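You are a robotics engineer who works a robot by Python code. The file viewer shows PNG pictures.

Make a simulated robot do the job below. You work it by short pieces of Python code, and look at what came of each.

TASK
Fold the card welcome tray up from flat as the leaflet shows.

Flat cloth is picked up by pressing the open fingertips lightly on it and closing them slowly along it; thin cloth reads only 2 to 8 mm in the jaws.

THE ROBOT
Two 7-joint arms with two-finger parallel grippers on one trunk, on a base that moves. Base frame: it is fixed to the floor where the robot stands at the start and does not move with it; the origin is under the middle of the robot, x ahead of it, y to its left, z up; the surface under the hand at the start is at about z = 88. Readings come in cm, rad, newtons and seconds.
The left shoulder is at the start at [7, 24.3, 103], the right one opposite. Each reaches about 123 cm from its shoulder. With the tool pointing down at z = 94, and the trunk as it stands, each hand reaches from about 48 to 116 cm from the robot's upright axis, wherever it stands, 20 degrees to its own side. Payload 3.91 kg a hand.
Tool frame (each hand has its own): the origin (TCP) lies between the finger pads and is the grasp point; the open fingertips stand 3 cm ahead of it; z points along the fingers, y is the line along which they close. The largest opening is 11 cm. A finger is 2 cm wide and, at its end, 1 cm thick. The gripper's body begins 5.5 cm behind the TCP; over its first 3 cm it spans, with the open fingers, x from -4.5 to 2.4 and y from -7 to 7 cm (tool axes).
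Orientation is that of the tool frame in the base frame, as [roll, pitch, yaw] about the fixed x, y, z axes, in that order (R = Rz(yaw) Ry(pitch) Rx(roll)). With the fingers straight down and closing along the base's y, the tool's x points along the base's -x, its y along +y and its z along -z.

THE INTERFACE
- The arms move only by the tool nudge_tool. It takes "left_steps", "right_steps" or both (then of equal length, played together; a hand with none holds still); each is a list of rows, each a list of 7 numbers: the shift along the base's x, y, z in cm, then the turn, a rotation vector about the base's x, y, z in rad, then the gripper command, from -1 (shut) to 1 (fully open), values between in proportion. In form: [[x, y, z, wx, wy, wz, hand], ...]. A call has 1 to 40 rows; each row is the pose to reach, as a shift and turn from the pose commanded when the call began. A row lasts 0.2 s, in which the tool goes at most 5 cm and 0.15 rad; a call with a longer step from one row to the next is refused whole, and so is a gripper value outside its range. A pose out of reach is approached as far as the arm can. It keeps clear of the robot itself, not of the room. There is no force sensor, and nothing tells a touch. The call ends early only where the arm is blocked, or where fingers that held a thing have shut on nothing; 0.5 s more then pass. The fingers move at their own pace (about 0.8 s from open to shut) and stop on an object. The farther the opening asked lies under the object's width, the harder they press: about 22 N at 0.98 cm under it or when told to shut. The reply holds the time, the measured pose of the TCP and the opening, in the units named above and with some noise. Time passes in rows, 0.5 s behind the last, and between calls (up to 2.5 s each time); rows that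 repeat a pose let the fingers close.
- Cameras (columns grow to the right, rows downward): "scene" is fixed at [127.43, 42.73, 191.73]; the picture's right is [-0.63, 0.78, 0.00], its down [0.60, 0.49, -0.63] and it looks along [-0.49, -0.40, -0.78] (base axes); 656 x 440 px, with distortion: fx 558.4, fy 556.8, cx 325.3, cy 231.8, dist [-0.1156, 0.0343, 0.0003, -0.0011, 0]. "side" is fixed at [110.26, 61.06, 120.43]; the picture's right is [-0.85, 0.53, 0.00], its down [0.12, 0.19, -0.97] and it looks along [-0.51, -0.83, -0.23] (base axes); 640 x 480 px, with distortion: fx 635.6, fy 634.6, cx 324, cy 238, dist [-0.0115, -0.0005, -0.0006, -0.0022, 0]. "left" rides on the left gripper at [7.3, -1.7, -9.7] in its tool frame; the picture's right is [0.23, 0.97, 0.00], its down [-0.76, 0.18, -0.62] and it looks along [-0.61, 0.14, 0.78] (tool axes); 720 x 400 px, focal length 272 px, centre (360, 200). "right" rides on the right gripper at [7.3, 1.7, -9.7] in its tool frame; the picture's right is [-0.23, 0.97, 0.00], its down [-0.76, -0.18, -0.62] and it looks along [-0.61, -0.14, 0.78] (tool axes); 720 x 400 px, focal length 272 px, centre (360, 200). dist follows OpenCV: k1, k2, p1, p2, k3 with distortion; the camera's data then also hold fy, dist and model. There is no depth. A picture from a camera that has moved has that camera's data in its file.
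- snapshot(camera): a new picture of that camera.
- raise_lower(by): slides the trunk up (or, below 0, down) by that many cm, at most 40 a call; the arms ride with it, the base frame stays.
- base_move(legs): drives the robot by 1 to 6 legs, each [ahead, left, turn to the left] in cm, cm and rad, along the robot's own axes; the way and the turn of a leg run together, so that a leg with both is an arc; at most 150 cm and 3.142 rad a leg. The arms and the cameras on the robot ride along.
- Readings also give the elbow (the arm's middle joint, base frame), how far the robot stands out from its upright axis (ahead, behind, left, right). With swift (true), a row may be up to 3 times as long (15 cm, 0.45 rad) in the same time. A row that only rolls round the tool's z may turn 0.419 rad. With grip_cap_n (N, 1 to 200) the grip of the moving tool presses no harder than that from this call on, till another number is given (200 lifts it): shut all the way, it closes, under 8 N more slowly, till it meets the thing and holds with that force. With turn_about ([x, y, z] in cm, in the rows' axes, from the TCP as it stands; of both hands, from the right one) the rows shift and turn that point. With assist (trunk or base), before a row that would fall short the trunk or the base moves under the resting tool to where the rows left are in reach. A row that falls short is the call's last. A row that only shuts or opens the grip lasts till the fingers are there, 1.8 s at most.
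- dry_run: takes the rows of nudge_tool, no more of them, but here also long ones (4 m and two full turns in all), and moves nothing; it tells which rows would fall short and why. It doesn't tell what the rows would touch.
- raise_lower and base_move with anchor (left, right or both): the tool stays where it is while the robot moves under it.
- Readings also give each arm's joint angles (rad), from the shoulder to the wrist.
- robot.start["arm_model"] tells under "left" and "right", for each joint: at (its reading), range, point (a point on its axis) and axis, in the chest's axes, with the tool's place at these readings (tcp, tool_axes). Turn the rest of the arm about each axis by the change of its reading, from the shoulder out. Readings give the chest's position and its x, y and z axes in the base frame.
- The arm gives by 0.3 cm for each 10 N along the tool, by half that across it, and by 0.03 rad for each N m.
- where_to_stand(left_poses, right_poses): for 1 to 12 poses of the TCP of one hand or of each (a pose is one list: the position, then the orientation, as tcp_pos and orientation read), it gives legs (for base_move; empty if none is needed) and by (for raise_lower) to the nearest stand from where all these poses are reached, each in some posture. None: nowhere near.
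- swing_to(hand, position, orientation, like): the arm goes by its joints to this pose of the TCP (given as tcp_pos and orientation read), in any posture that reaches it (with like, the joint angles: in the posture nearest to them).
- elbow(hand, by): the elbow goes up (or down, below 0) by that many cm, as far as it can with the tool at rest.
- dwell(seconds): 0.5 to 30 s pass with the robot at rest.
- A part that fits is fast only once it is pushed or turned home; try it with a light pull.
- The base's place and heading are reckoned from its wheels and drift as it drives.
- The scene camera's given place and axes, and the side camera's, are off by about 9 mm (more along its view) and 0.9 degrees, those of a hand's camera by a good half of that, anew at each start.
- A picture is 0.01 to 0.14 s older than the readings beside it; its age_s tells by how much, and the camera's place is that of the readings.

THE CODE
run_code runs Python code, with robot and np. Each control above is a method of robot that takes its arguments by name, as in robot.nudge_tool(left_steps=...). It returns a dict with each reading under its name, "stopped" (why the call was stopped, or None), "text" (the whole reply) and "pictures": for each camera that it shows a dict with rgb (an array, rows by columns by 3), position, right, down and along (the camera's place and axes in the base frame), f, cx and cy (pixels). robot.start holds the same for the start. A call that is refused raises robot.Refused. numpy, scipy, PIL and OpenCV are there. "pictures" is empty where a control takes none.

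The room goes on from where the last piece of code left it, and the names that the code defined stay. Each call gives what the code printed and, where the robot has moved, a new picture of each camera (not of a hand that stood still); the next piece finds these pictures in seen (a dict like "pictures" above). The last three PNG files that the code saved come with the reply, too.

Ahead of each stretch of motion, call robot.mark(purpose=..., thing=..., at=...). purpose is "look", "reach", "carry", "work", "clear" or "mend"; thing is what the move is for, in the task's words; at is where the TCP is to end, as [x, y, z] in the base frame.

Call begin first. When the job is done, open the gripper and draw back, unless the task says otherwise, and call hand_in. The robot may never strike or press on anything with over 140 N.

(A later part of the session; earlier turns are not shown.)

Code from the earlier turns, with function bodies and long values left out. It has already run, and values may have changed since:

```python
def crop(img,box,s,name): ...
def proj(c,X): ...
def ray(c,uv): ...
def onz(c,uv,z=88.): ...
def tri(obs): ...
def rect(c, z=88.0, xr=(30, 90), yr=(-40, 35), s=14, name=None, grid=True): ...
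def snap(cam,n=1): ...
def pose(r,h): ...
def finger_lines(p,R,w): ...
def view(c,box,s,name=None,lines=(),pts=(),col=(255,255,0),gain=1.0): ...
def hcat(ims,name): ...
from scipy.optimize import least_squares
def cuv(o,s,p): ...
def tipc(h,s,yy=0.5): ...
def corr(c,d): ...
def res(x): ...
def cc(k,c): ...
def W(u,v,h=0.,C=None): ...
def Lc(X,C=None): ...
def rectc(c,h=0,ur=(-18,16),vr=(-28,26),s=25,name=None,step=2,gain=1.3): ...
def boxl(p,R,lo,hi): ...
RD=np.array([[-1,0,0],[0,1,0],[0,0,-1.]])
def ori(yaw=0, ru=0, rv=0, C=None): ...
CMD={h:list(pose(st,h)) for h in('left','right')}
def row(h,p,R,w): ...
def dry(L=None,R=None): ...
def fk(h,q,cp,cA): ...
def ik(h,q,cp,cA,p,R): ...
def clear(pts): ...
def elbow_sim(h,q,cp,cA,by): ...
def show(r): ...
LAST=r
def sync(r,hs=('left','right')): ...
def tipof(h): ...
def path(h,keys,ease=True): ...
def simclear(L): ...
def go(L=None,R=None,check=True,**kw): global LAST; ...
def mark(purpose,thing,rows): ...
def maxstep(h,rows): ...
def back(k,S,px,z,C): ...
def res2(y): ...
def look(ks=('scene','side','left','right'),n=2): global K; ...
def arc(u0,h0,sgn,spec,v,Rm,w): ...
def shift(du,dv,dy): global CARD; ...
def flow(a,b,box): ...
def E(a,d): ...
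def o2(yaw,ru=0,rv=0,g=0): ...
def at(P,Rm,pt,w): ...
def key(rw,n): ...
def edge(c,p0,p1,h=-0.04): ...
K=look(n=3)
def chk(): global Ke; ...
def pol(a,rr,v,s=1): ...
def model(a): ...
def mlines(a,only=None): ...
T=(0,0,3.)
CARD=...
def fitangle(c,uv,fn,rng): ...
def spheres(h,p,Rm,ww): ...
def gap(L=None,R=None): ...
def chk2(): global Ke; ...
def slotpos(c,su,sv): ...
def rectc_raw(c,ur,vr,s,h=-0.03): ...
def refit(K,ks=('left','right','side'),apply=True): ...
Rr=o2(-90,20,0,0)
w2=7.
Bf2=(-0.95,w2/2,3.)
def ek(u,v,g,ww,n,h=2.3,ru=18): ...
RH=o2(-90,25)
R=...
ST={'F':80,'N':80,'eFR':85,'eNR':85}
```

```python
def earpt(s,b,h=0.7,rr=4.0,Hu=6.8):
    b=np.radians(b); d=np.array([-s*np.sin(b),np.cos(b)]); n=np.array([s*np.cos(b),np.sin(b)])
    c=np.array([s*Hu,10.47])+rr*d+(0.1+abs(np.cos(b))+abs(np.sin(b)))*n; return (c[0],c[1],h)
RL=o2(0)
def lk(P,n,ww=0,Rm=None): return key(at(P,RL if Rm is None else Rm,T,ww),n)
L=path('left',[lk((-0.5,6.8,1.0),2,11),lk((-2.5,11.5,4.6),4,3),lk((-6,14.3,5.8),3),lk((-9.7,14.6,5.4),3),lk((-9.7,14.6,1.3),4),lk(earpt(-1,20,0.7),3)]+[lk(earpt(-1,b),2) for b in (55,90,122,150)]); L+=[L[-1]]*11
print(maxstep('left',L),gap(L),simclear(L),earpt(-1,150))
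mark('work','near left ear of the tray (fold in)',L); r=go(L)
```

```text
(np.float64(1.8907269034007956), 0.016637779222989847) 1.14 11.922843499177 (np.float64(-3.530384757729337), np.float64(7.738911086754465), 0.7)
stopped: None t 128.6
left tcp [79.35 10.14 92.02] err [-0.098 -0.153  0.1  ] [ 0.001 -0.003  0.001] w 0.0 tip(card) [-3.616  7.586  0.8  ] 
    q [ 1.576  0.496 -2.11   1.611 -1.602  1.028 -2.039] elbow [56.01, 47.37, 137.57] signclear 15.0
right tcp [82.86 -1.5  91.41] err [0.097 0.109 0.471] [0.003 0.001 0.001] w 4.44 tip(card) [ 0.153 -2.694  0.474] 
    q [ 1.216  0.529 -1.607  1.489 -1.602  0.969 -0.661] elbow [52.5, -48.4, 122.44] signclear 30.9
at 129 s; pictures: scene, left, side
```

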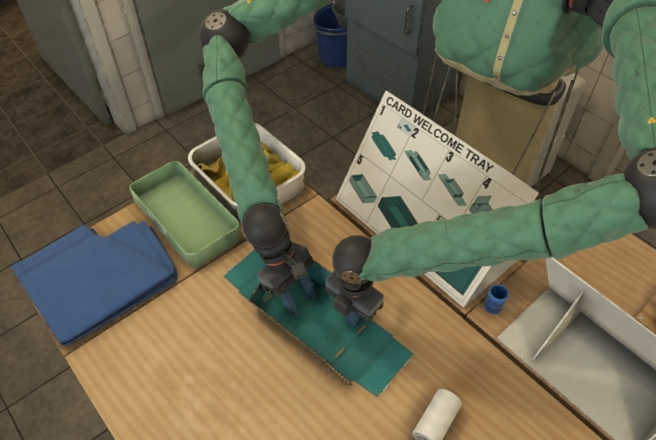

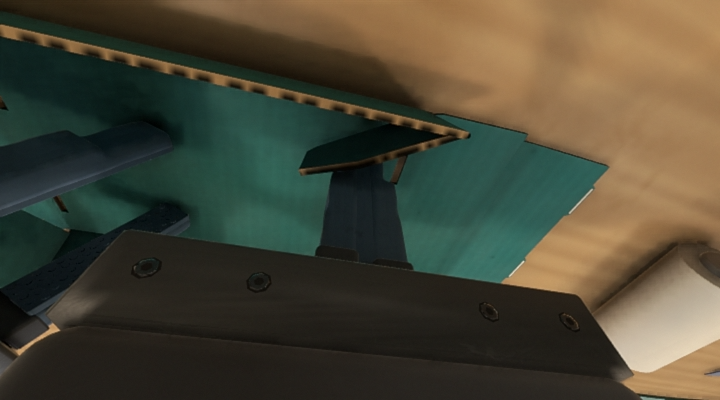

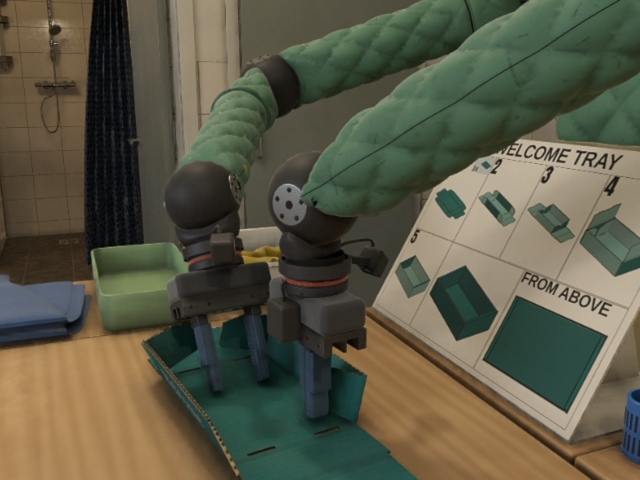

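```python
L=path('left',[lk(earpt(-1,115),2),lk((-2.4,12.8,1.4),2),lk((4.5,14.6,5.6),4),lk((10.4,14.6,5.3),3),lk((10.4,14.6,1.3),3),lk(earpt(1,20,0.7),3)]+[lk(earpt(1,b),2) for b in (55,90,122,152)]); L+=[L[-1]]*11
print(maxstep('left',L),gap(L),simclear(L))
mark('work','far left ear of the tray (fold in)',L); r=go(L)
look(n=2); refit(K)
ST={'F':80,'N':80,'eFR':75,'eNR':75,'eNL':75,'eFL':150}
view(K['side'],(110,290,450,480),5,'a.png',lines=mlines(ST),gain=1.5);view(K['left'],(0,0,720,300),2.4,'b.png',lines=mlines(ST),gain=1.6);
```

```text
(np.float64(2.5802496131024553), 0.0) 1.66 13.935420883000187
stopped: None t 135.9
left tcp [86.49  9.88 91.87] err [-0.123 -0.124 -0.05 ] [ 0.001 -0.003  0.001] w 0.0 tip(card) [3.528 7.495 0.65 ] 
    q [ 1.553  0.429 -2.082  1.412 -1.51   1.051 -2.19 ] elbow [57.59, 43.94, 136.31] signclear 16.6
right tcp [82.85 -1.51 91.41] err [0.087 0.099 0.471] [0.002 0.001 0.003] w 4.44 tip(card) [ 0.143 -2.707  0.473] 
    q [ 1.216  0.529 -1.604  1.492 -1.602  0.972 -0.66 ] elbow [52.4, -48.73, 121.88] signclear 30.8
left 1 1 [0.017 0.053]
side 1 1 [0.117 0.072]
side -1 1 [0.15  0.238]
shift [-0.168  0.147 -0.026]
at 136 s; pictures: scene, left, side, a.png, b.png
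```

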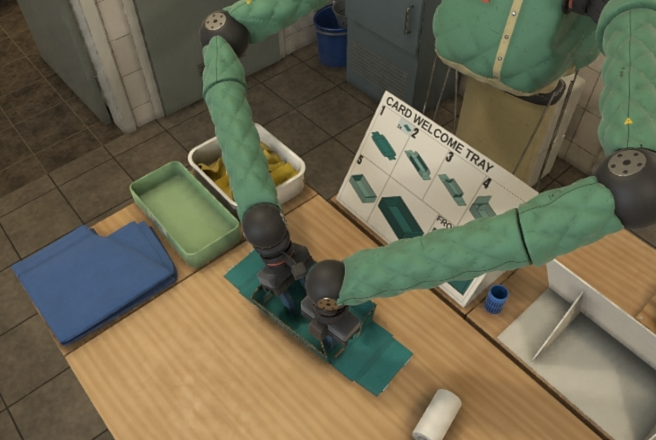

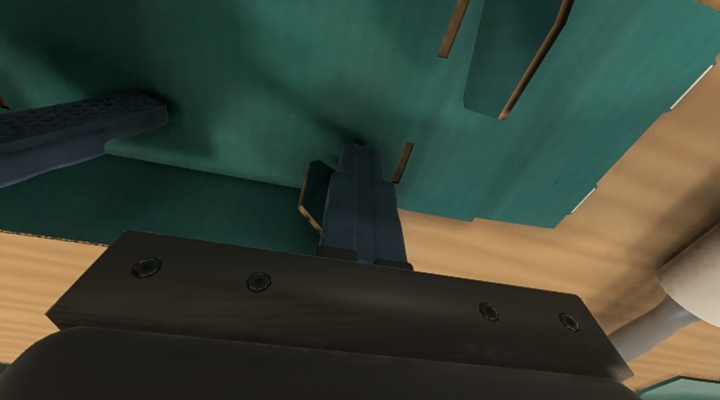

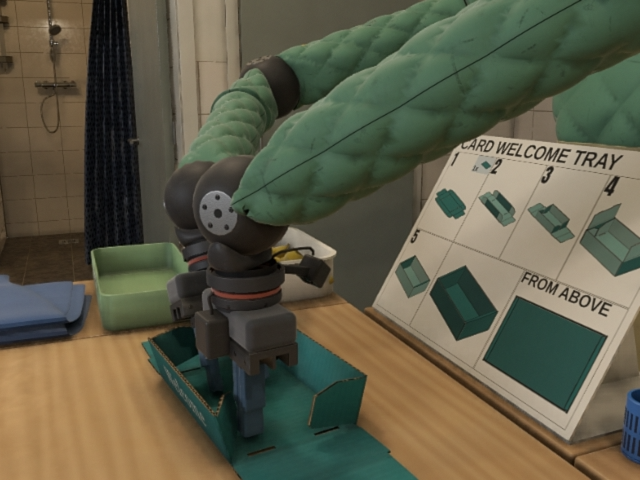

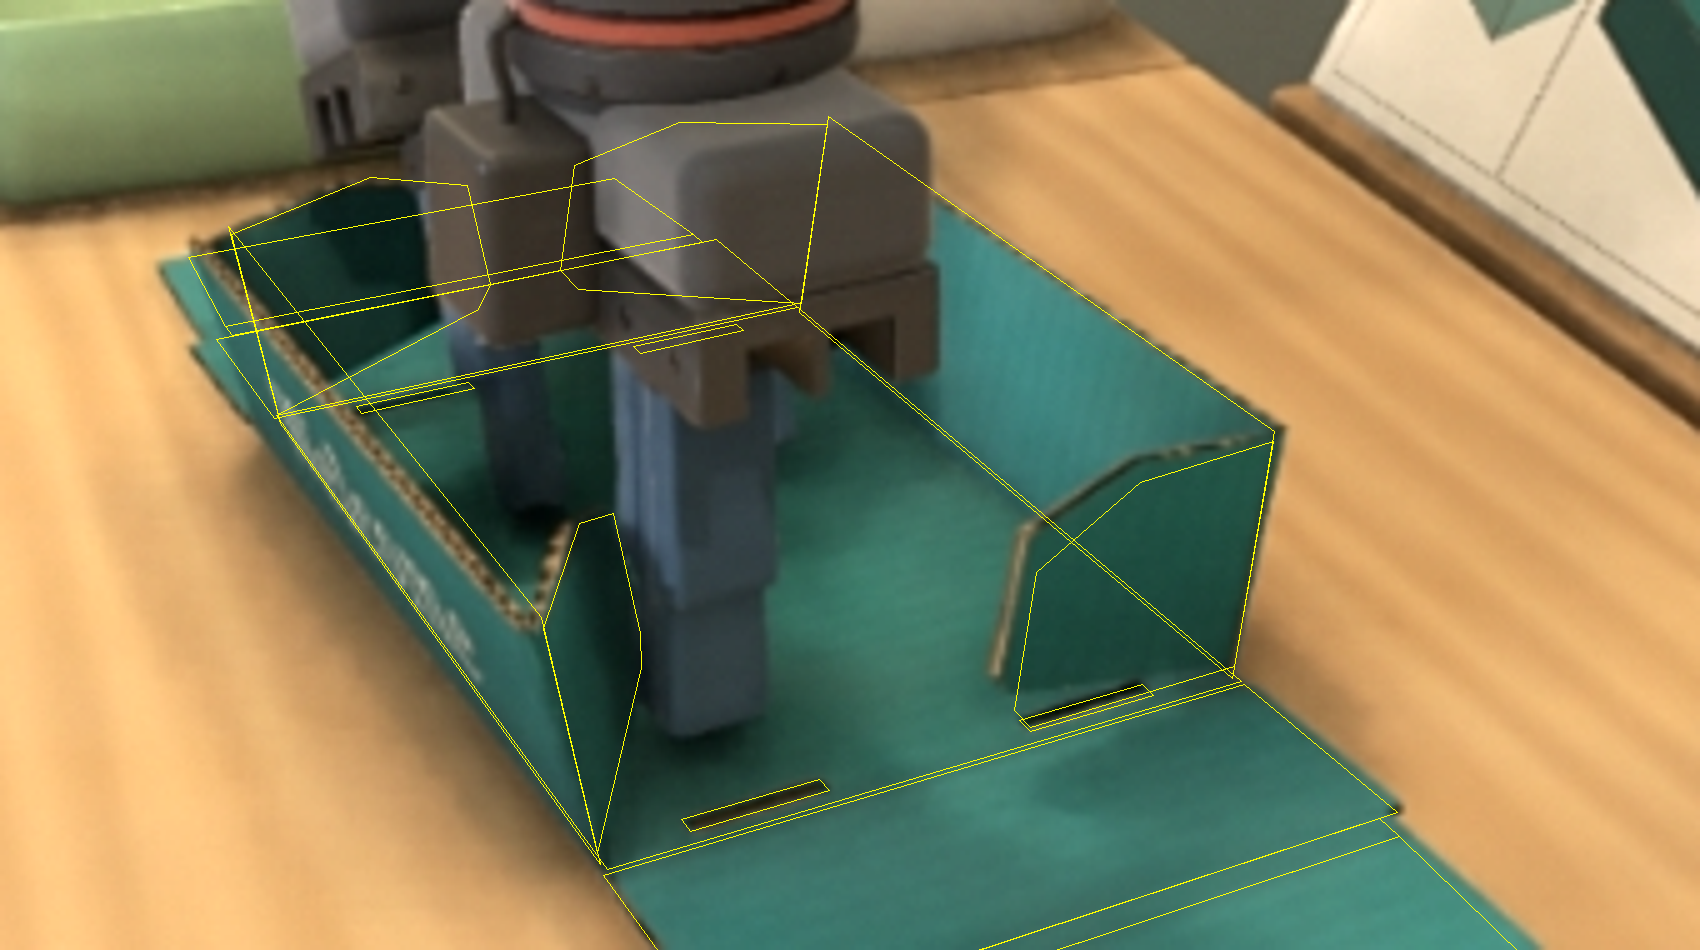

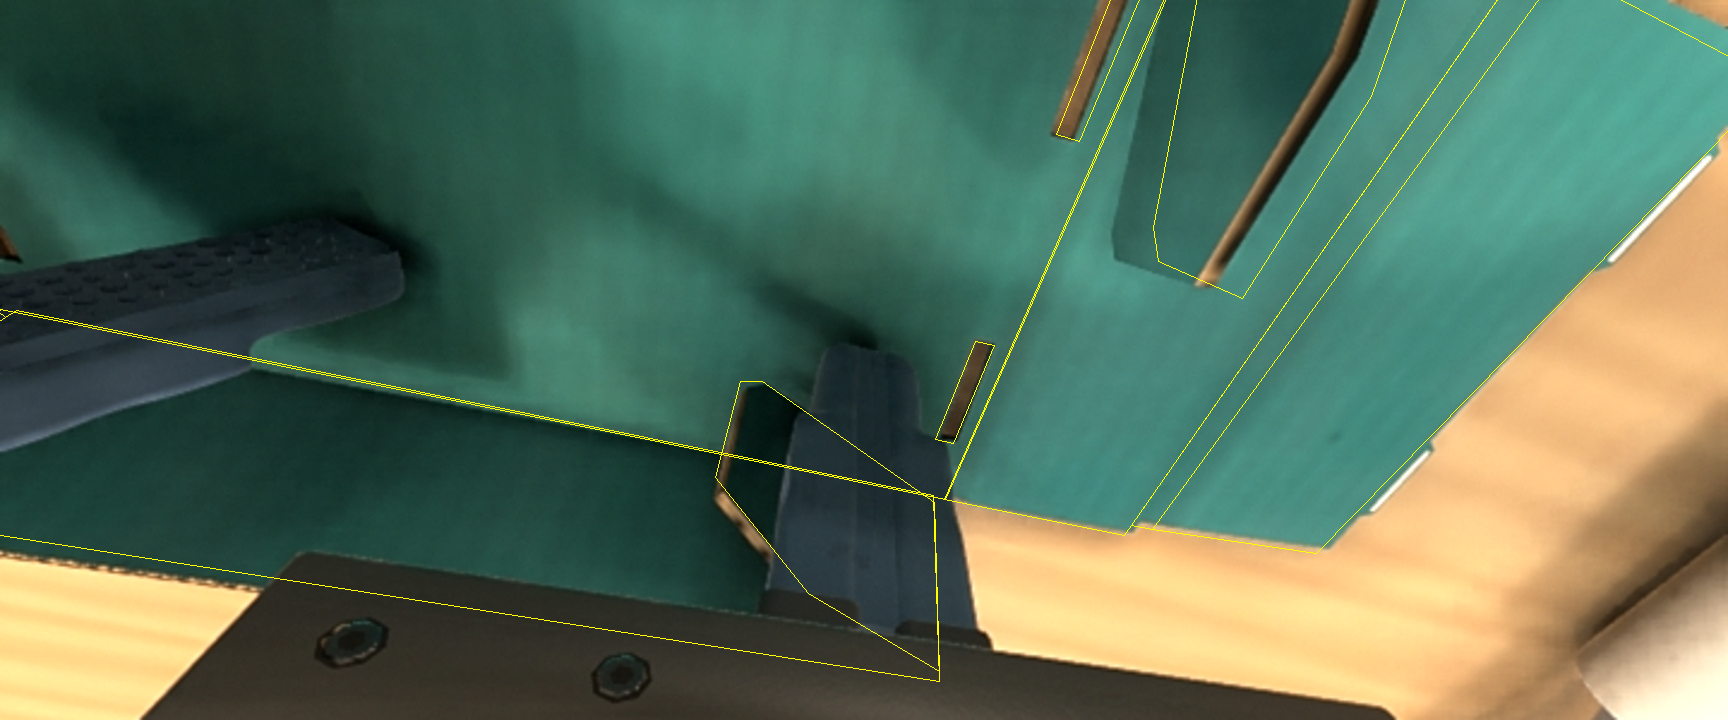

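```python
CARD[2]+=0.026; shift(0.168+0.03,-0.147+0.05,0); print(CARD)
def oe(q,psi,rock=0,g=0):
    # q=+1 left end, -1 right end; psi leans the hand outward
    return E('z',np.degrees(CARD[2])+q*g)@E('x',-q*psi)@E('y',rock)@RD
cp=np.array(LAST['chest position']);cA=LAST['chest axes']
for by in (0,5,9):
    q=LAST['left_joint angles']
    q,pts=ik('left',q,cp,cA,*at((0,22,0),oe(1,2),(0,3.5,3),7)[:2])
    q,pts=elbow_sim('left',q,cp,cA,by); print(by,q,pts[3],clear(pts))
    for psi,rock in [(25,11),(32,11),(40,11),(40,0)]:
        q,pts=ik('left',q,cp,cA,*at((1,21.3,1),oe(1,psi,rock,-3),(-0.95,3.5,3),7)[:2]); print('   ',psi,rock,q,pts[3],round(clear(pts),1))
```

```text
[82.825  2.521 -0.024]
0 [ 1.553  0.611 -2.107  1.506 -1.523  0.997 -2.286] [ 53.638  52.72  136.232] 12.611103248499264
    25 11 [ 1.419  0.688 -1.884  1.36  -1.082  1.108 -2.791] [ 50.874  55.939 131.159] 9.9
    32 11 [ 1.371  0.715 -1.822  1.338 -0.991  1.111 -2.896] [ 49.69   57.06  129.487] 8.3
    40 11 [ 1.282  0.741 -1.698  1.304 -0.92   1.148 -3.   ] [ 48.054  58.084 126.45 ] 5.6
    40 0 [ 1.272  0.813 -1.698  1.434 -1.     0.917 -2.929] [ 45.495  61.052 126.793] 4.5
5 [ 1.672  0.537 -2.315  1.506 -1.377  0.864 -2.306] [ 55.445  49.605 141.28 ] 15.319807729771059
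    25 11 [ 1.513  0.658 -2.048  1.36  -0.958  1.035 -2.842] [ 52.191  54.76  134.652] 12.2
    32 11 [ 1.462  0.691 -1.979  1.338 -0.872  1.047 -2.95 ] [ 50.961  56.17  132.733] 10.4
    40 11 [ 1.286  0.74  -1.705  1.304 -0.916  1.146 -3.001] [ 48.101  58.072 126.571] 5.7
    40 0 [ 1.276  0.812 -1.704  1.434 -0.995  0.914 -2.931] [ 45.548  61.04  126.921] 4.6
9 [ 1.759  0.453 -2.487  1.506 -1.223  0.746 -2.352] [ 56.863  45.922 145.344] 17.432883843858644
    25 11 [ 1.584  0.623 -2.177  1.36  -0.846  0.979 -2.895] [ 53.264  53.409 137.426] 13.9
    32 11 [ 1.529  0.665 -2.1    1.338 -0.771  1.001 -3.   ] [ 51.964  55.164 135.214] 12.0
    40 11 [ 1.284  0.74  -1.701  1.304 -0.918  1.147 -3.   ] [ 48.074  58.079 126.502] 5.7
    40 0 [ 1.274  0.813 -1.701  1.434 -0.998  0.916 -2.93 ] [ 45.517  61.047 126.848] 4.5
at 136 s; pictures: none, as the robot has not moved
```

```python
CMD['left'][0]=CMD['left'][0]+[-0.1,-0.12,0.05]
we=7.
def Ae(q,ww=we,z=3.): return (0.95,q*ww/2,z)
def Be(q,ww=we,z=3.): return (-0.95,q*ww/2,z)
Re=oe(1,2.1,-0.5,3)
L=path('left',[lk(earpt(1,115),2),lk((2.4,13.2,1.2),2),lk((0.9,16.5,1.2),2,2.5),key(at((-0.95,22.3,0.6),Re,Ae(1),we),4),key(at((-0.95,22.3,-0.47),Re,Ae(1),we),3)])
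print(maxstep('left',L),gap(L),simclear(L))
mark('reach','left end wall of the tray',L); r=go(L)
look(n=2)
for u in (-1.6,1.7,-5.5): print(edge(K['left'],(u,20.8),(u,22.9)))
ST={'F':77,'N':77,'eFR':80,'eNR':80,'eNL':83,'eFL':83}
hcat([rectc(K['left'],ur=(-8,8),vr=(8,26),s=50,step=1),view(K['side'],(210,340,400,480),5,lines=mlines(ST),gain=1.5)],'a.png');
```

```text
(np.float64(1.9550533780747772), 0.022257324516577873) 2.15 12.29172151089471
stopped: None t 138.8
left tcp [83.28 21.63 91.15] err [-0.142  0.152  0.266] [ 0.003 -0.002 -0.001] w 7.03 tip(card) [ 0.043 19.015 -0.068] 
    q [ 1.562  0.628 -2.107  1.532 -1.552  0.99  -2.215] elbow [52.57, 53.47, 136.51] signclear 12.4
right tcp [82.84 -1.5  91.41] err [0.077 0.109 0.471] [-0.001  0.001  0.003] w 4.44 tip(card) [ 0.102 -2.756  0.469] 
    q [ 1.22   0.529 -1.609  1.489 -1.599  0.97  -0.661] elbow [52.8, -48.45, 122.24] signclear 30.8
[-1.6   21.813]
[ 1.7   21.803]
[-5.5   21.803]
at 139 s; pictures: scene, left, side, a.png
```

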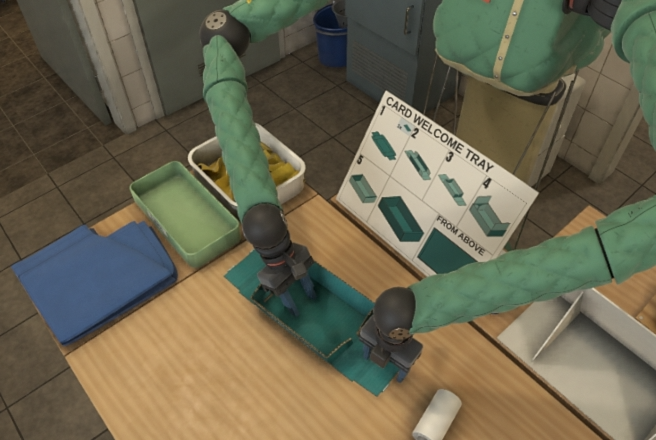

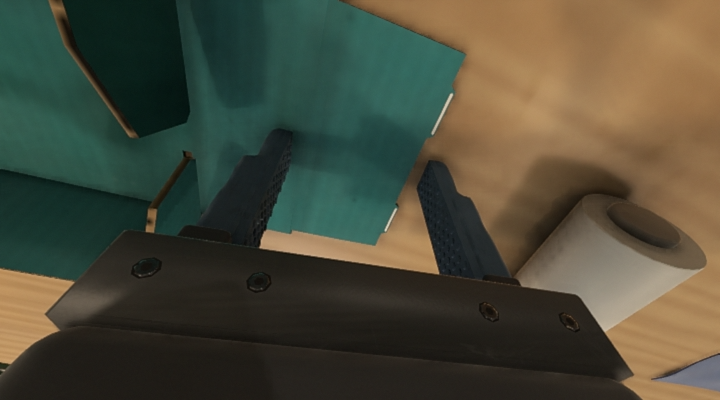

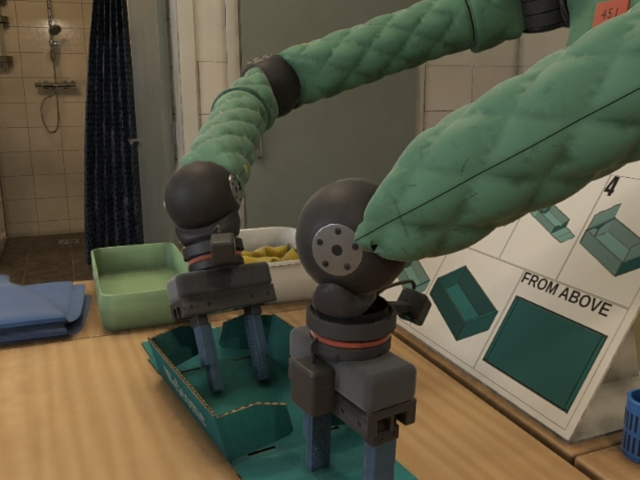

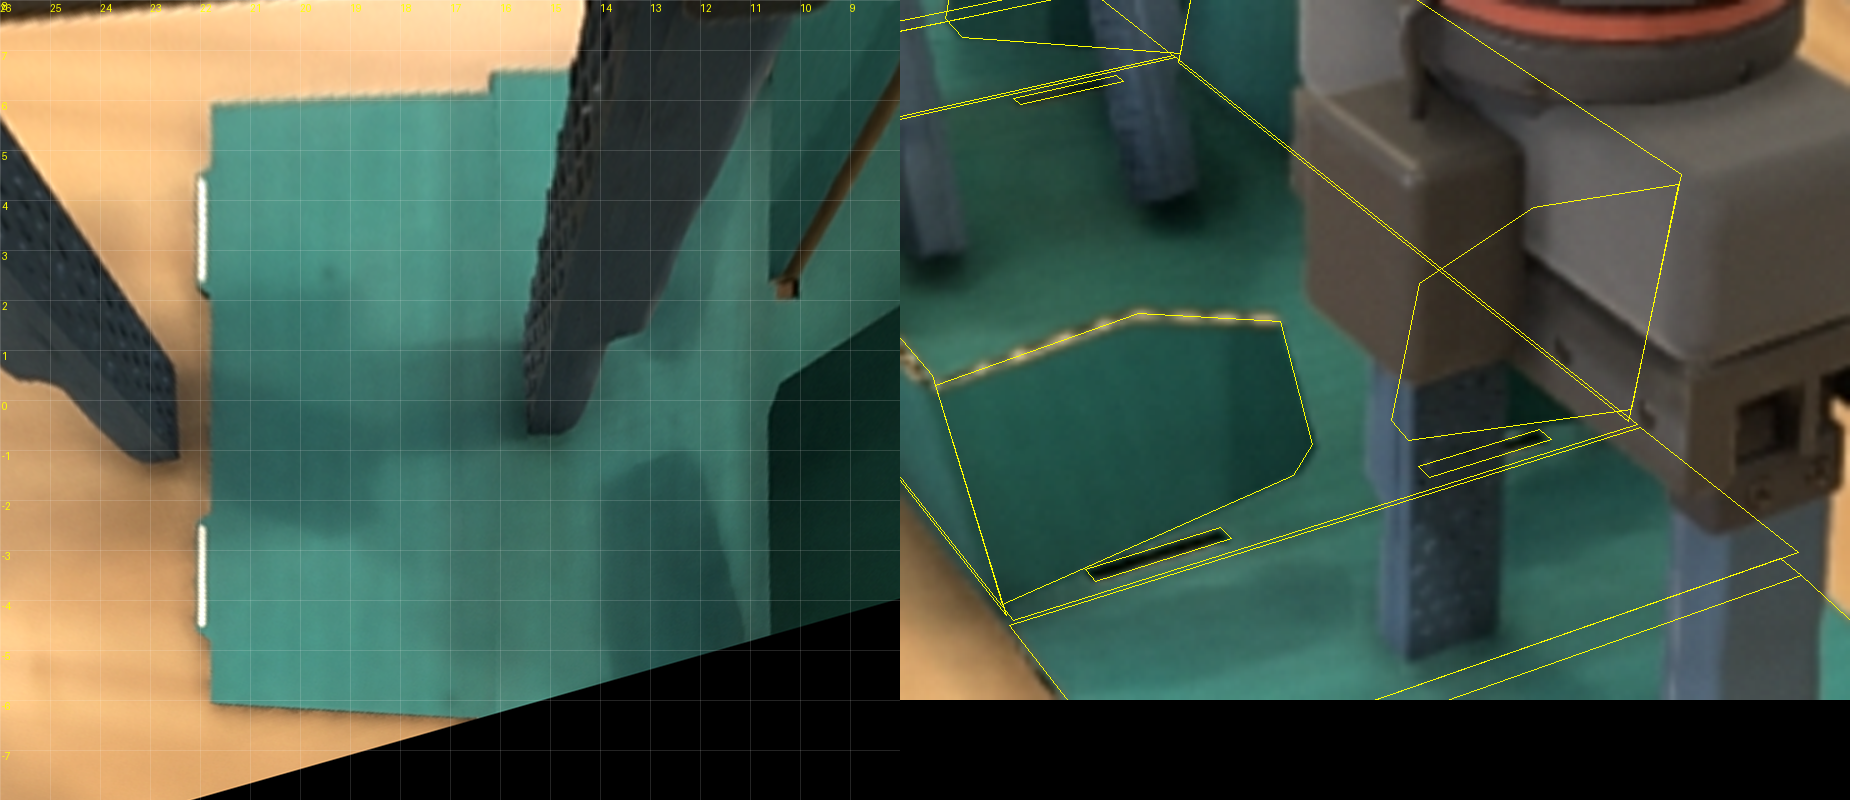

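```python
def rock(q,vc,v_from,h0=-0.47):
    Re=oe(q,2.1,-0.5,3)
    rows=[at((-0.95,q*v,h),Re,Ae(q),we) for v,h in zip(list(np.linspace(v_from,vc+0.05,4)[1:])+[vc],[h0,h0,h0+0.05,h0+0.17])]
    rows+=[at((0.95,q*(vc+0.03),h0+0.2),oe(q,2.1,7.3,0.2),Be(q),we),at((0.95,q*(vc-0.03),h0+0.34),oe(q,8.3,11,-3),Be(q),we)]
    return rows
L=rock(1,21.3,22.3); print(maxstep('left',L))
mark('work','left end wall of the tray (get a finger under its edge)',L); r=go(L)
look(('left','side'),2)
hcat([view(K['left'],(260,0,520,260),4,lines=mlines(ST,['L0','L1','L2']),gain=1.6),view(K['side'],(210,400,430,480),4,lines=mlines(ST,['L0','L1','L2']),gain=1.5)],'a.png');
```

```text
(np.float64(0.6172225181395641), 0.1463045092447598)
stopped: None t 140.4
left tcp [83.77 21.14 91.78] err [0.082 0.353 0.091] [ 0.007 -0.001  0.   ] w 7.11 tip(card) [-0.086 18.261  0.643] 
    q [ 1.504  0.611 -2.014  1.407 -1.302  1.147 -2.536] elbow [53.06, 52.58, 134.27] signclear 12.7
right tcp [82.85 -1.53 91.41] err [0.087 0.079 0.471] [-0.004  0.002  0.001] w 4.44 tip(card) [ 0.111 -2.794  0.466] 
    q [ 1.22   0.531 -1.609  1.491 -1.6    0.97  -0.658] elbow [52.33, -48.3, 122.42] signclear 30.8
at 140 s; pictures: scene, left, side, a.png
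```

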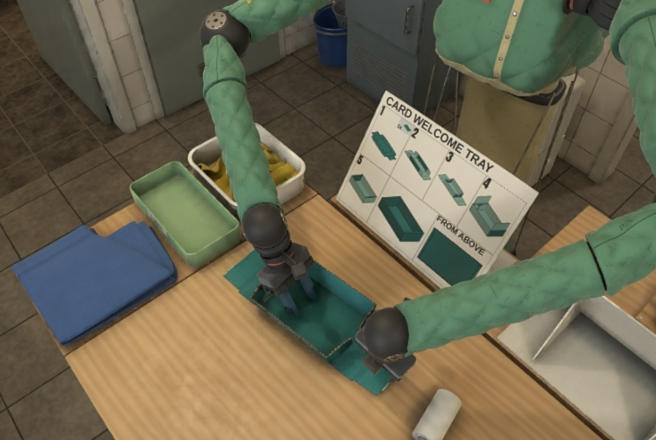

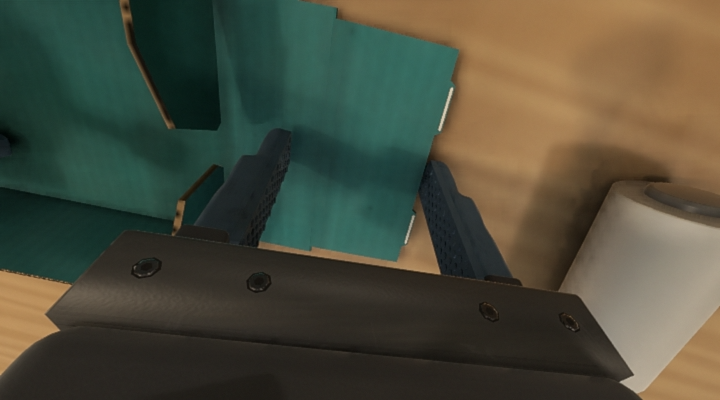

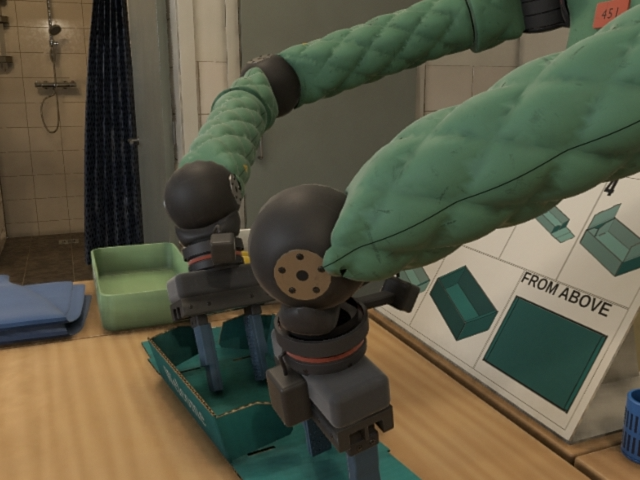

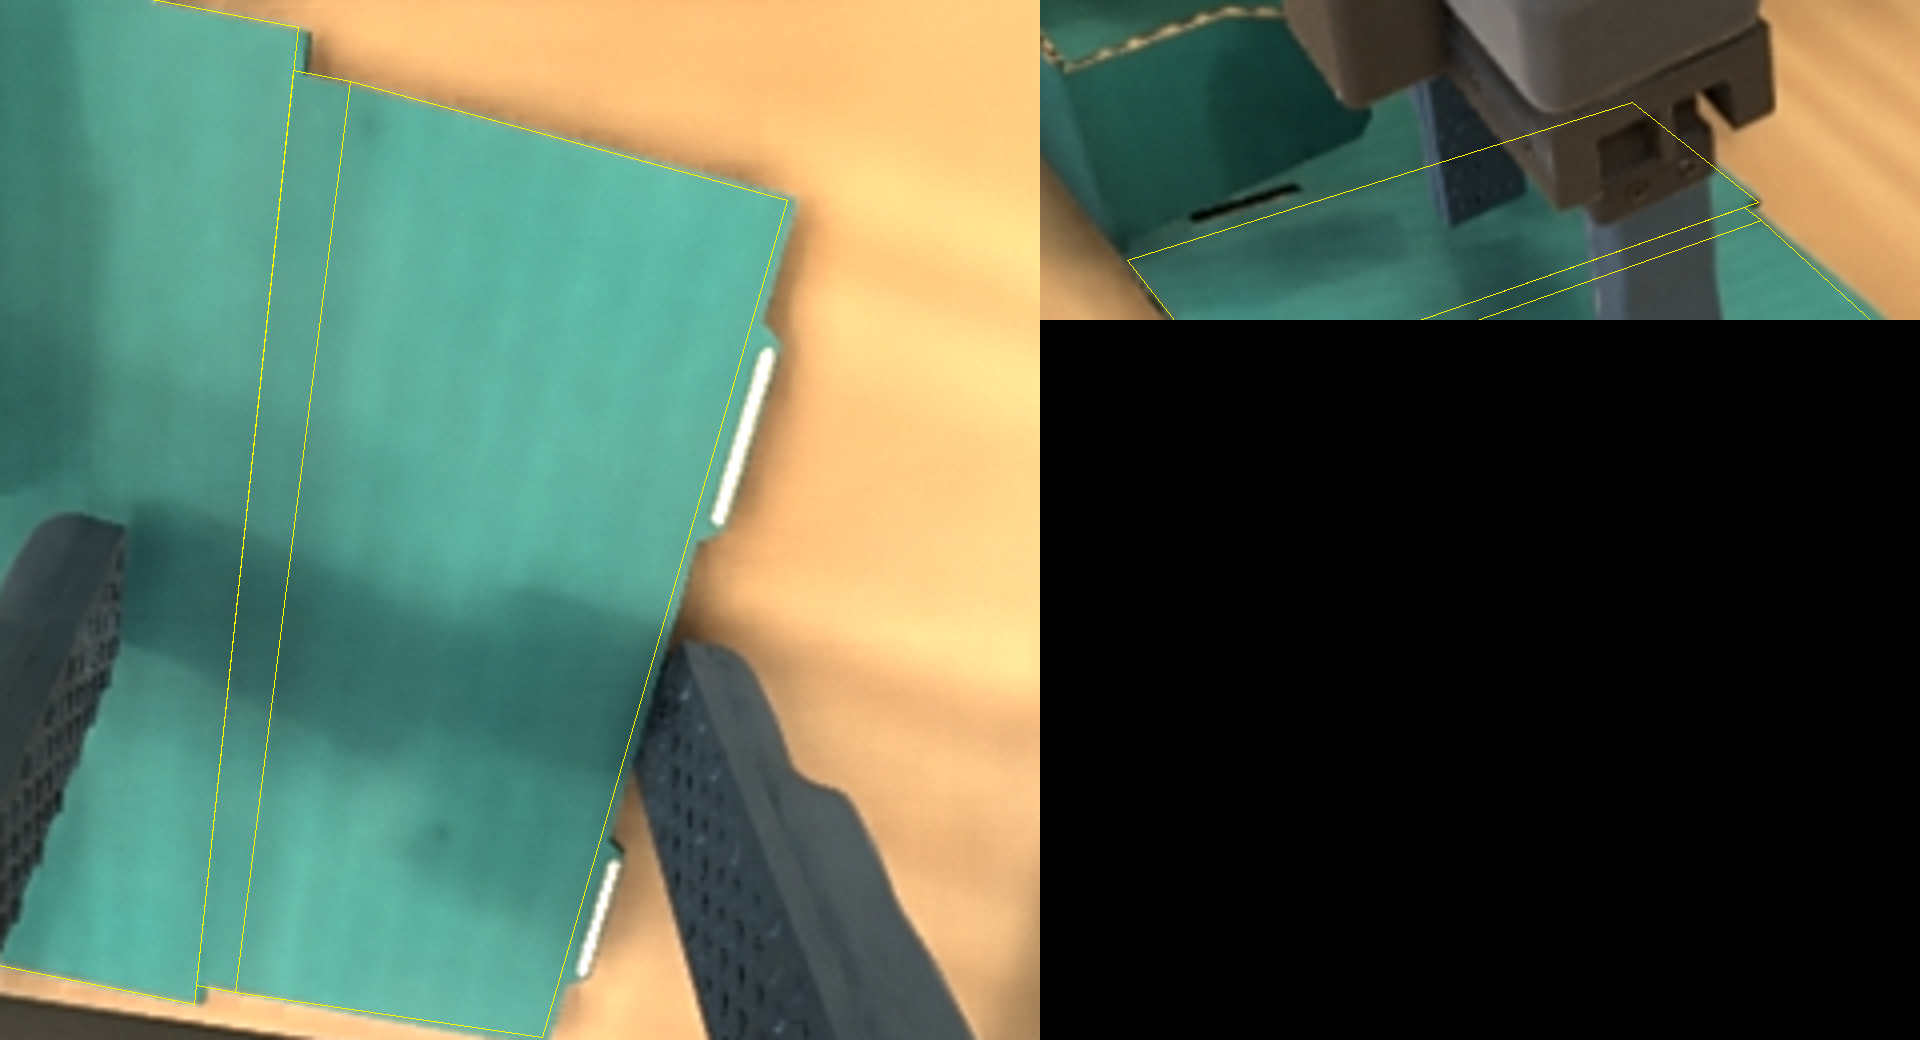

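```python
def ramp(q,vc,psi1=28):
    rows=[at((0.98,q*(vc-0.15*s),-0.2+0.95*np.sin(np.radians(8.3+(psi1-8.3)*s))+0.29*np.cos(np.radians(8.3+(psi1-8.3)*s))),oe(q,8.3+(psi1-8.3)*s,11,-3),Be(q,z=2.7),we) for s in (0.2,0.47,0.75,1.0)]
    for a,rr in [(11,5.28),(17,5.26),(23,5.22),(30,5.12),(37,4.95),(44,4.7)]:
        rows.append(at((0.98,q*(vc-5.38+rr*np.cos(np.radians(a))),-0.1+rr*np.sin(np.radians(a))),oe(q,psi1,11,-3),Be(q,z=2.7),we))
    return rows
L=ramp(1,21.3); print(maxstep('left',L),simclear(L))
mark('work','left end wall of the tray (fold up)',L); r=go(L)
look(('left','side','scene'),2)
ST['L']=(0,22,22)
hcat([view(K['left'],(160,0,520,300),3,lines=mlines(ST,['L0','L1','L2']),gain=1.6),view(K['side'],(210,340,450,480),3.5,lines=mlines(ST,['L0','L1','L2']),gain=1.5)],'a.png');
```

```text
(np.float64(0.6397871240727527), 0.0962723615400072) 8.5012162942432
stopped: None t 142.9
left tcp [83.61 20.29 95.57] err [-0.1    0.22   0.042] [-0.     0.001  0.004] w 7.11 tip(card) [-0.274 16.428  4.75 ] 
    q [ 1.433  0.705 -1.859  1.41  -1.059  1.098 -2.773] elbow [50.0, 56.73, 131.94] signclear 10.9
right tcp [82.92 -1.59 91.46] err [0.157 0.019 0.521] [-0.005  0.002  0.002] w 4.48 tip(card) [ 0.184 -2.855  0.514] 
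    q [ 1.22   0.529 -1.609  1.489 -1.6    0.972 -0.66 ] elbow [52.33, -48.3, 122.42] signclear 30.9
at 143 s; pictures: scene, left, side, a.png
```

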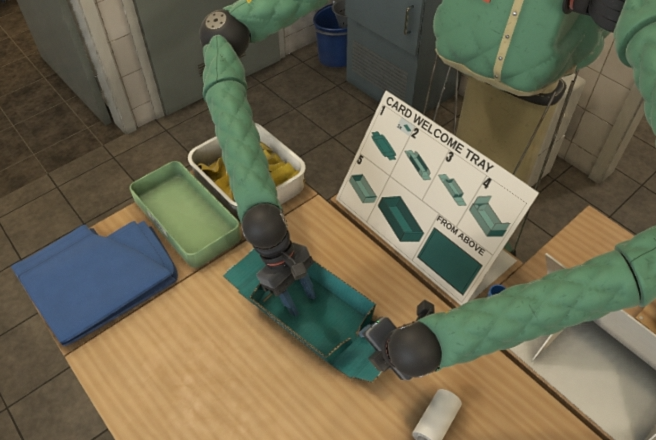

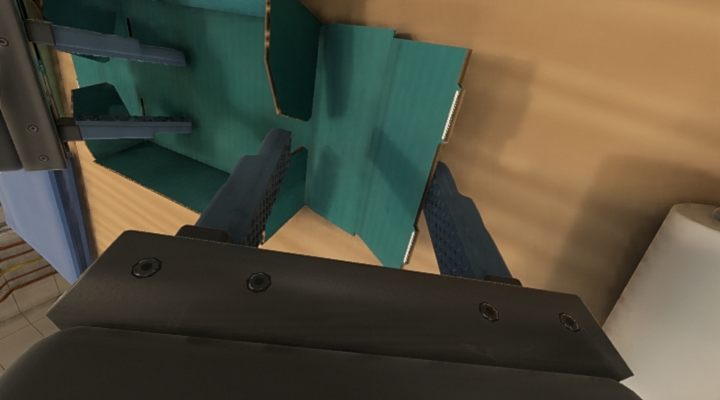

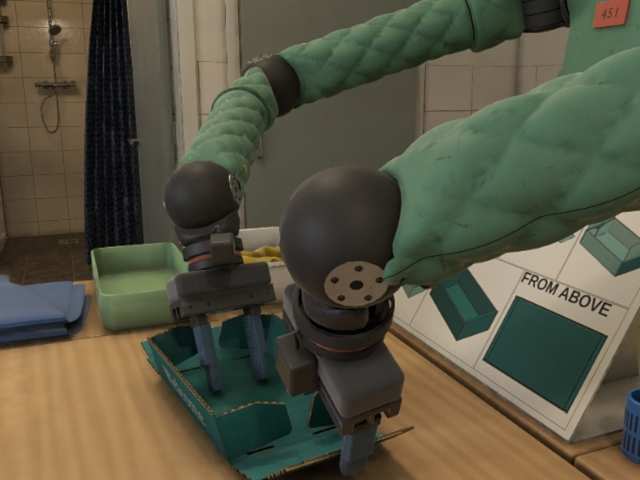

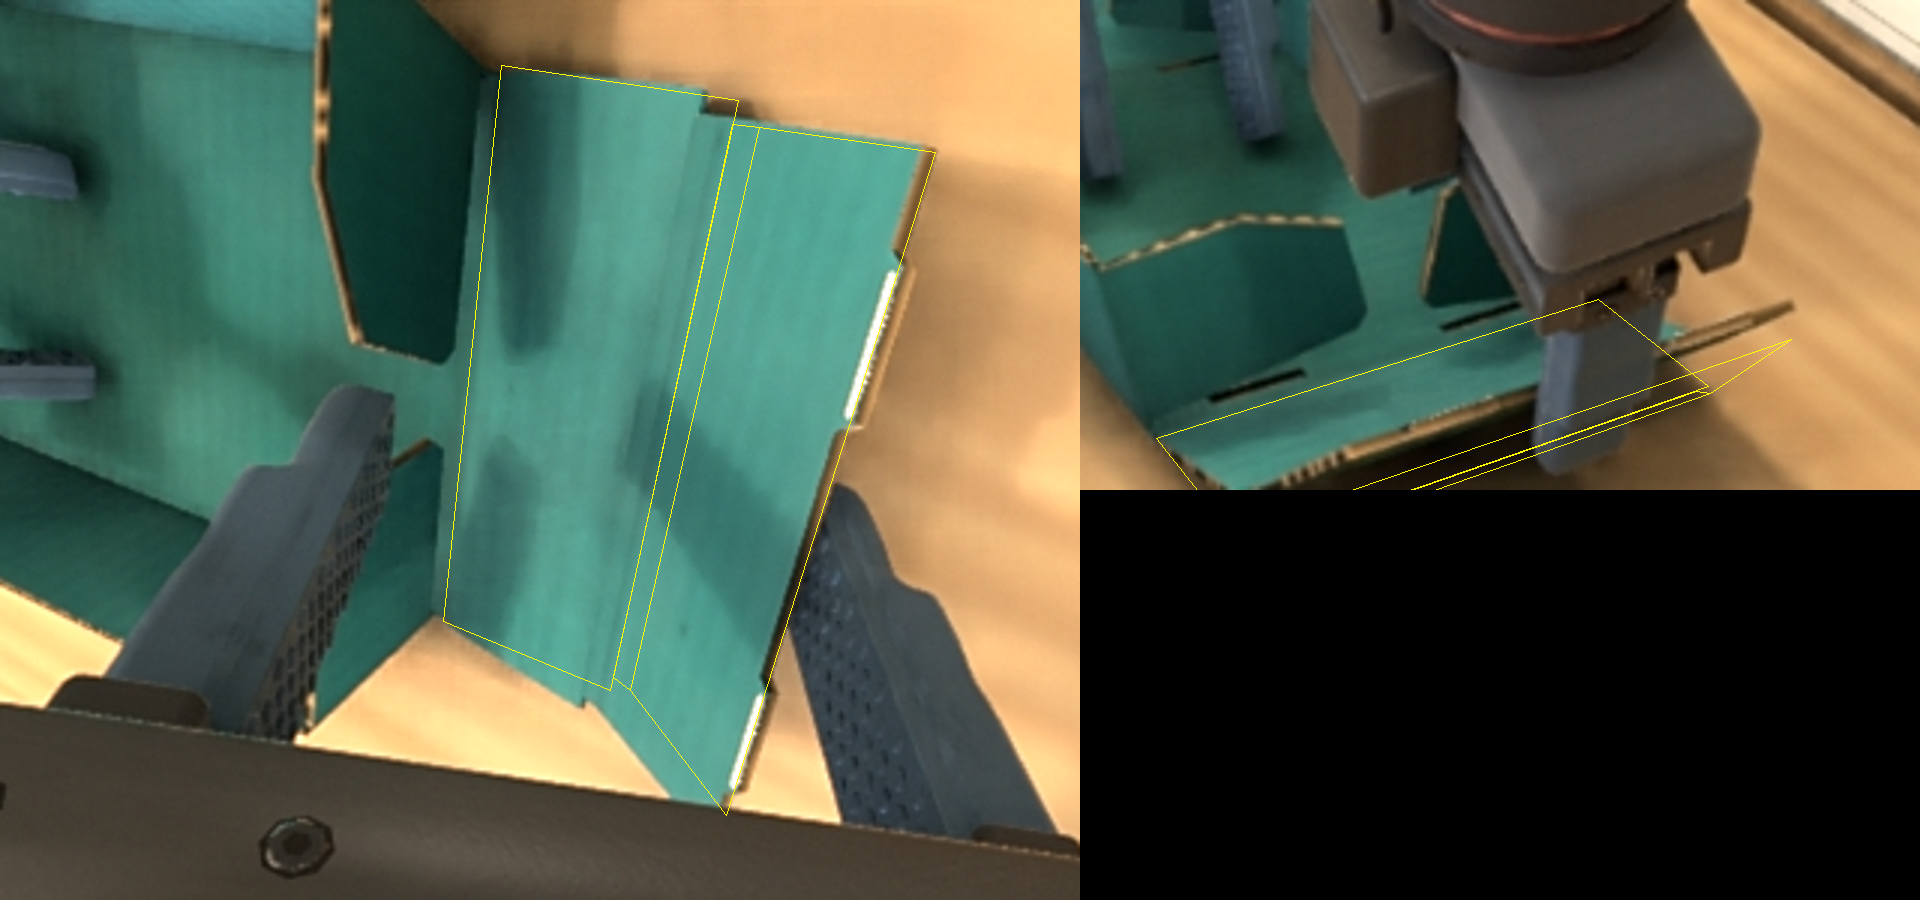

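```python
shift(0.03,-0.4,0)
def Oe(q,ww): return (0,q*ww/2,3.)
def ok(q,v,h,psi,ww,n,rk=0,u=0): return key(at((u,q*v,h),oe(q,psi,rk),Oe(q,ww),ww),n)
L=path('left',[ok(1,17.3,3.0,28,7,4,6),ok(1,14.6,3.05,28,7,4,2),ok(1,12.9,3.9,26,7,3),ok(1,10.8,4.3,22,7,4)]); L+=[L[-1]]*9
print(maxstep('left',L),simclear(L),gap(L))
mark('work','left end wall of the tray (fold up)',L); r=go(L)
look(n=2)
ST.update(L=(90,5,5),eNL=90,eFL=90)
def three(name='a.png',only=None):
    hcat([view(K['left'],(160,0,560,300),2.6,lines=mlines(ST,only),gain=1.7),view(K['side'],(170,280,420,480),3.6,lines=mlines(ST,only),gain=1.6)],name)
three()
```

```text
(np.float64(0.7884032818371435), 0.04033669627804791) 10.467452850140482 3.93
stopped: None t 147.8
left tcp [83.13 11.24 97.54] err [0.08  0.443 0.927] [ 0.026  0.    -0.001] w 7.1 tip(card) [0.066 8.073 6.51 ] 
    q [ 1.538  0.621 -1.967  1.564 -1.328  0.878 -2.356] elbow [52.71, 53.01, 136.38] signclear 14.5
right tcp [82.92 -1.6  91.46] err [0.157 0.009 0.521] [-0.005 -0.     0.001] w 4.48 tip(card) [ 0.161 -2.465  0.514] 
    q [ 1.218  0.527 -1.609  1.482 -1.599  0.972 -0.663] elbow [52.76, -48.06, 122.15] signclear 30.8
at 148 s; pictures: scene, left, side, a.png
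```

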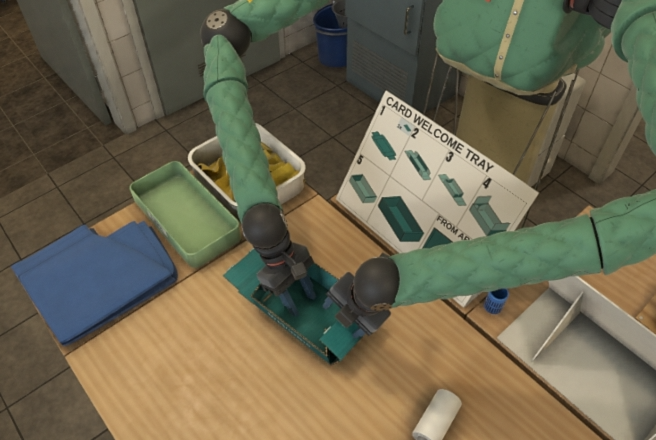

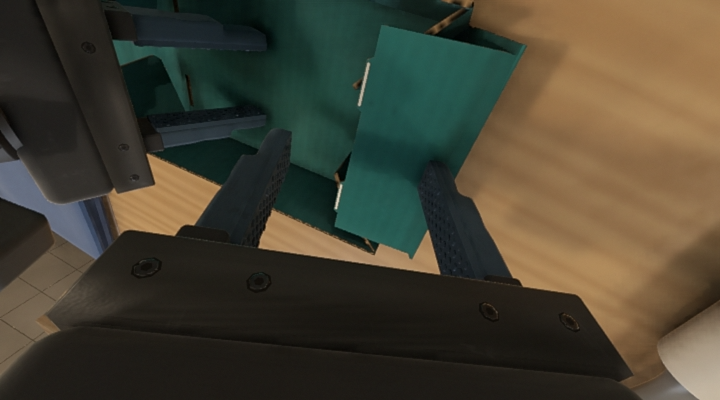

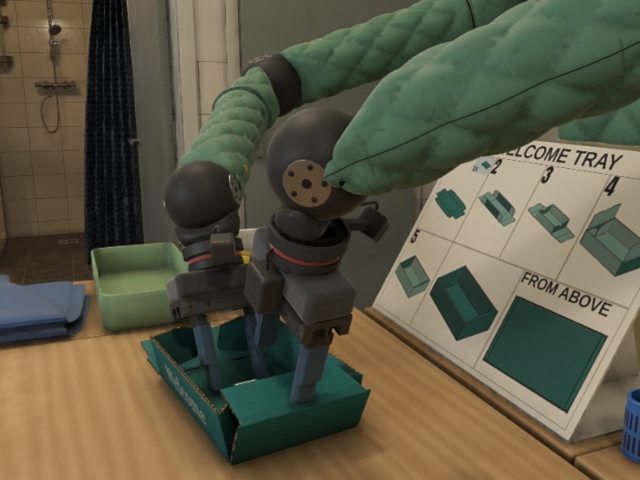

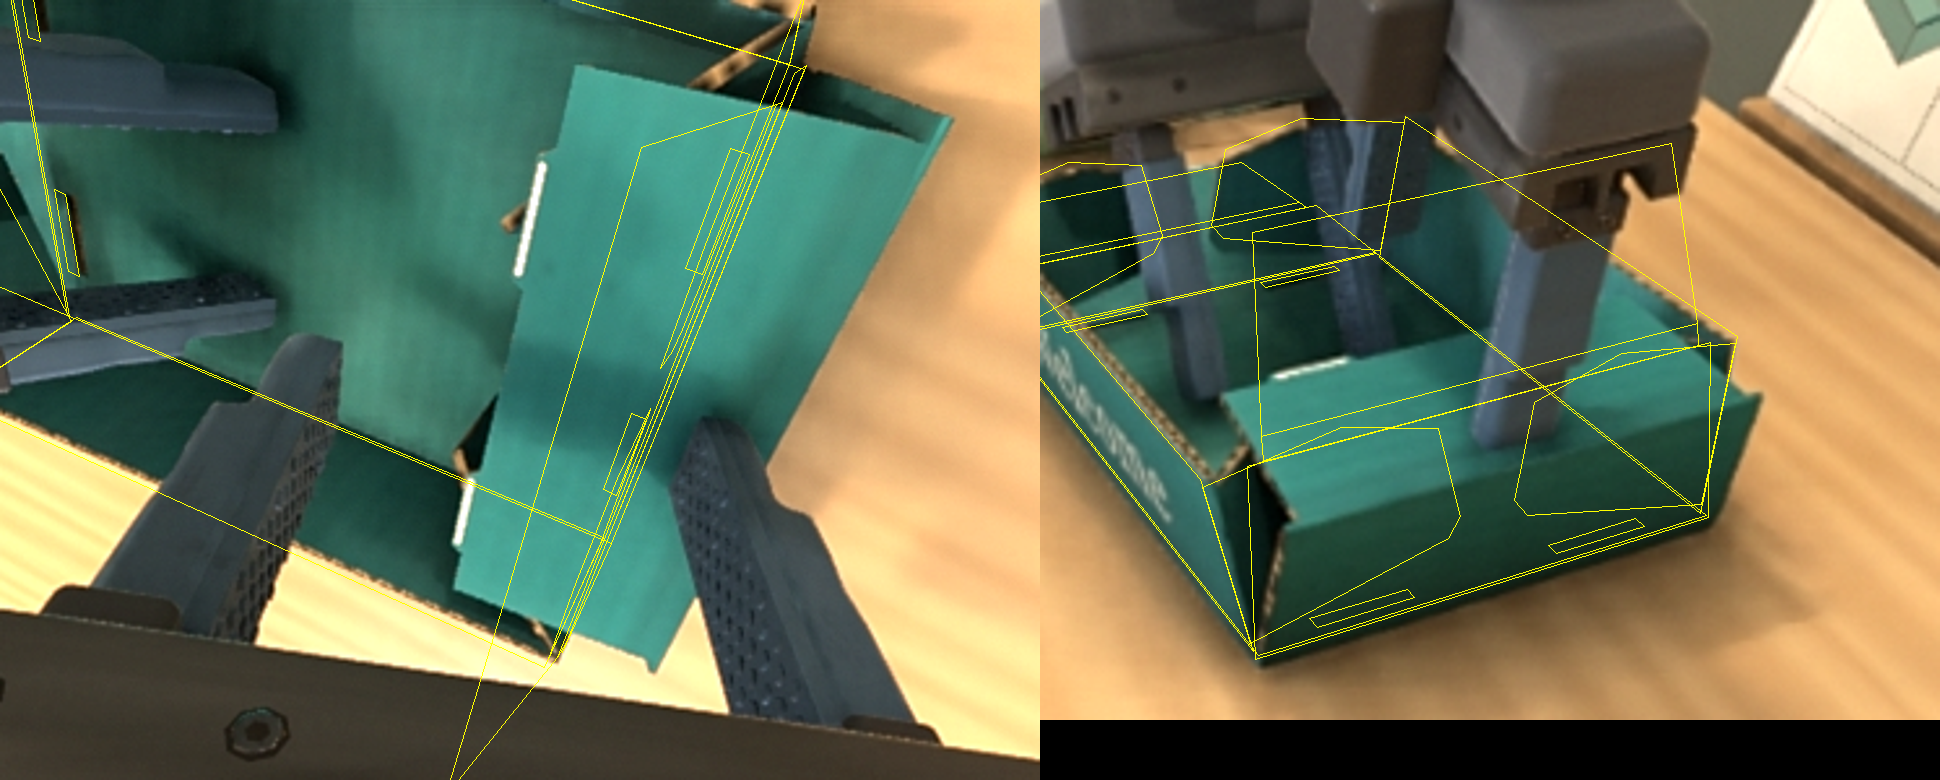

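```python
def fitend(m,obs,x0):
    def f(x):
        P=model({m:(x[0],x[1],x[2])}); return np.r_[np.concatenate([proj(c,W(*P[m+str(i)][j])+W(x[3],x[4])-W(0,0))[0]-uv for c,i,j,uv in obs]),(x[1]-x[2])/10,x[3]*5,x[4]*5]
    s=least_squares(f,np.r_[x0,0,0]); print(s.x,np.round(s.fun,1)); P=model({m:s.x[:3]}); print('B',P[m+'0'][1][1:],'C',P[m+'1'][1][1:],'tip',P[m+'2'][1][1:]); return tuple(s.x[:3])
lc=lambda p:cuv((160,0),2.6,p); sc=lambda p:cuv((170,280),3.6,(p[0]-1040,p[1]))
ST['L']=fitend('L',[(K['left'],0,2,lc((950,120))),(K['left'],0,1,lc((655,668))),(K['left'],2,2,lc((576,66))),(K['left'],2,1,lc((455,587))),(K['side'],0,1,sc((1286,522))),(K['side'],0,2,sc((1760,396))),(K['side'],2,1,sc((1224,397))),(K['side'],0,0,sc((1258,660)))],[55,60,60])
p,Rm,ww=pose(r,'left'); print('O',Lc(p+Rm@[0,ww/2,3]),Lc(p+Rm@[0,ww/2+1,3]),'I',Lc(p+Rm@[0,-ww/2,3]))
ST.update(eNL=128,eFL=128); three()
```

```text
[64.523 70.008 41.807 -0.022  0.04 ] [-1.9 -1.8 -2.5  2.5  2.5 -0.1  0.7  1.7  0.3  1.3 -0.2 -0.9  0.9  0.1 -0.3 -0.1  2.8 -0.1  0.2]
B [13.08   4.705] C [12.624  5.168] tip [7.584 5.49 ]
O [ 0.068 11.399  5.267] [ 0.069 12.335  4.917] I [0.064 4.748 7.752]
at 148 s; pictures: a.png
```

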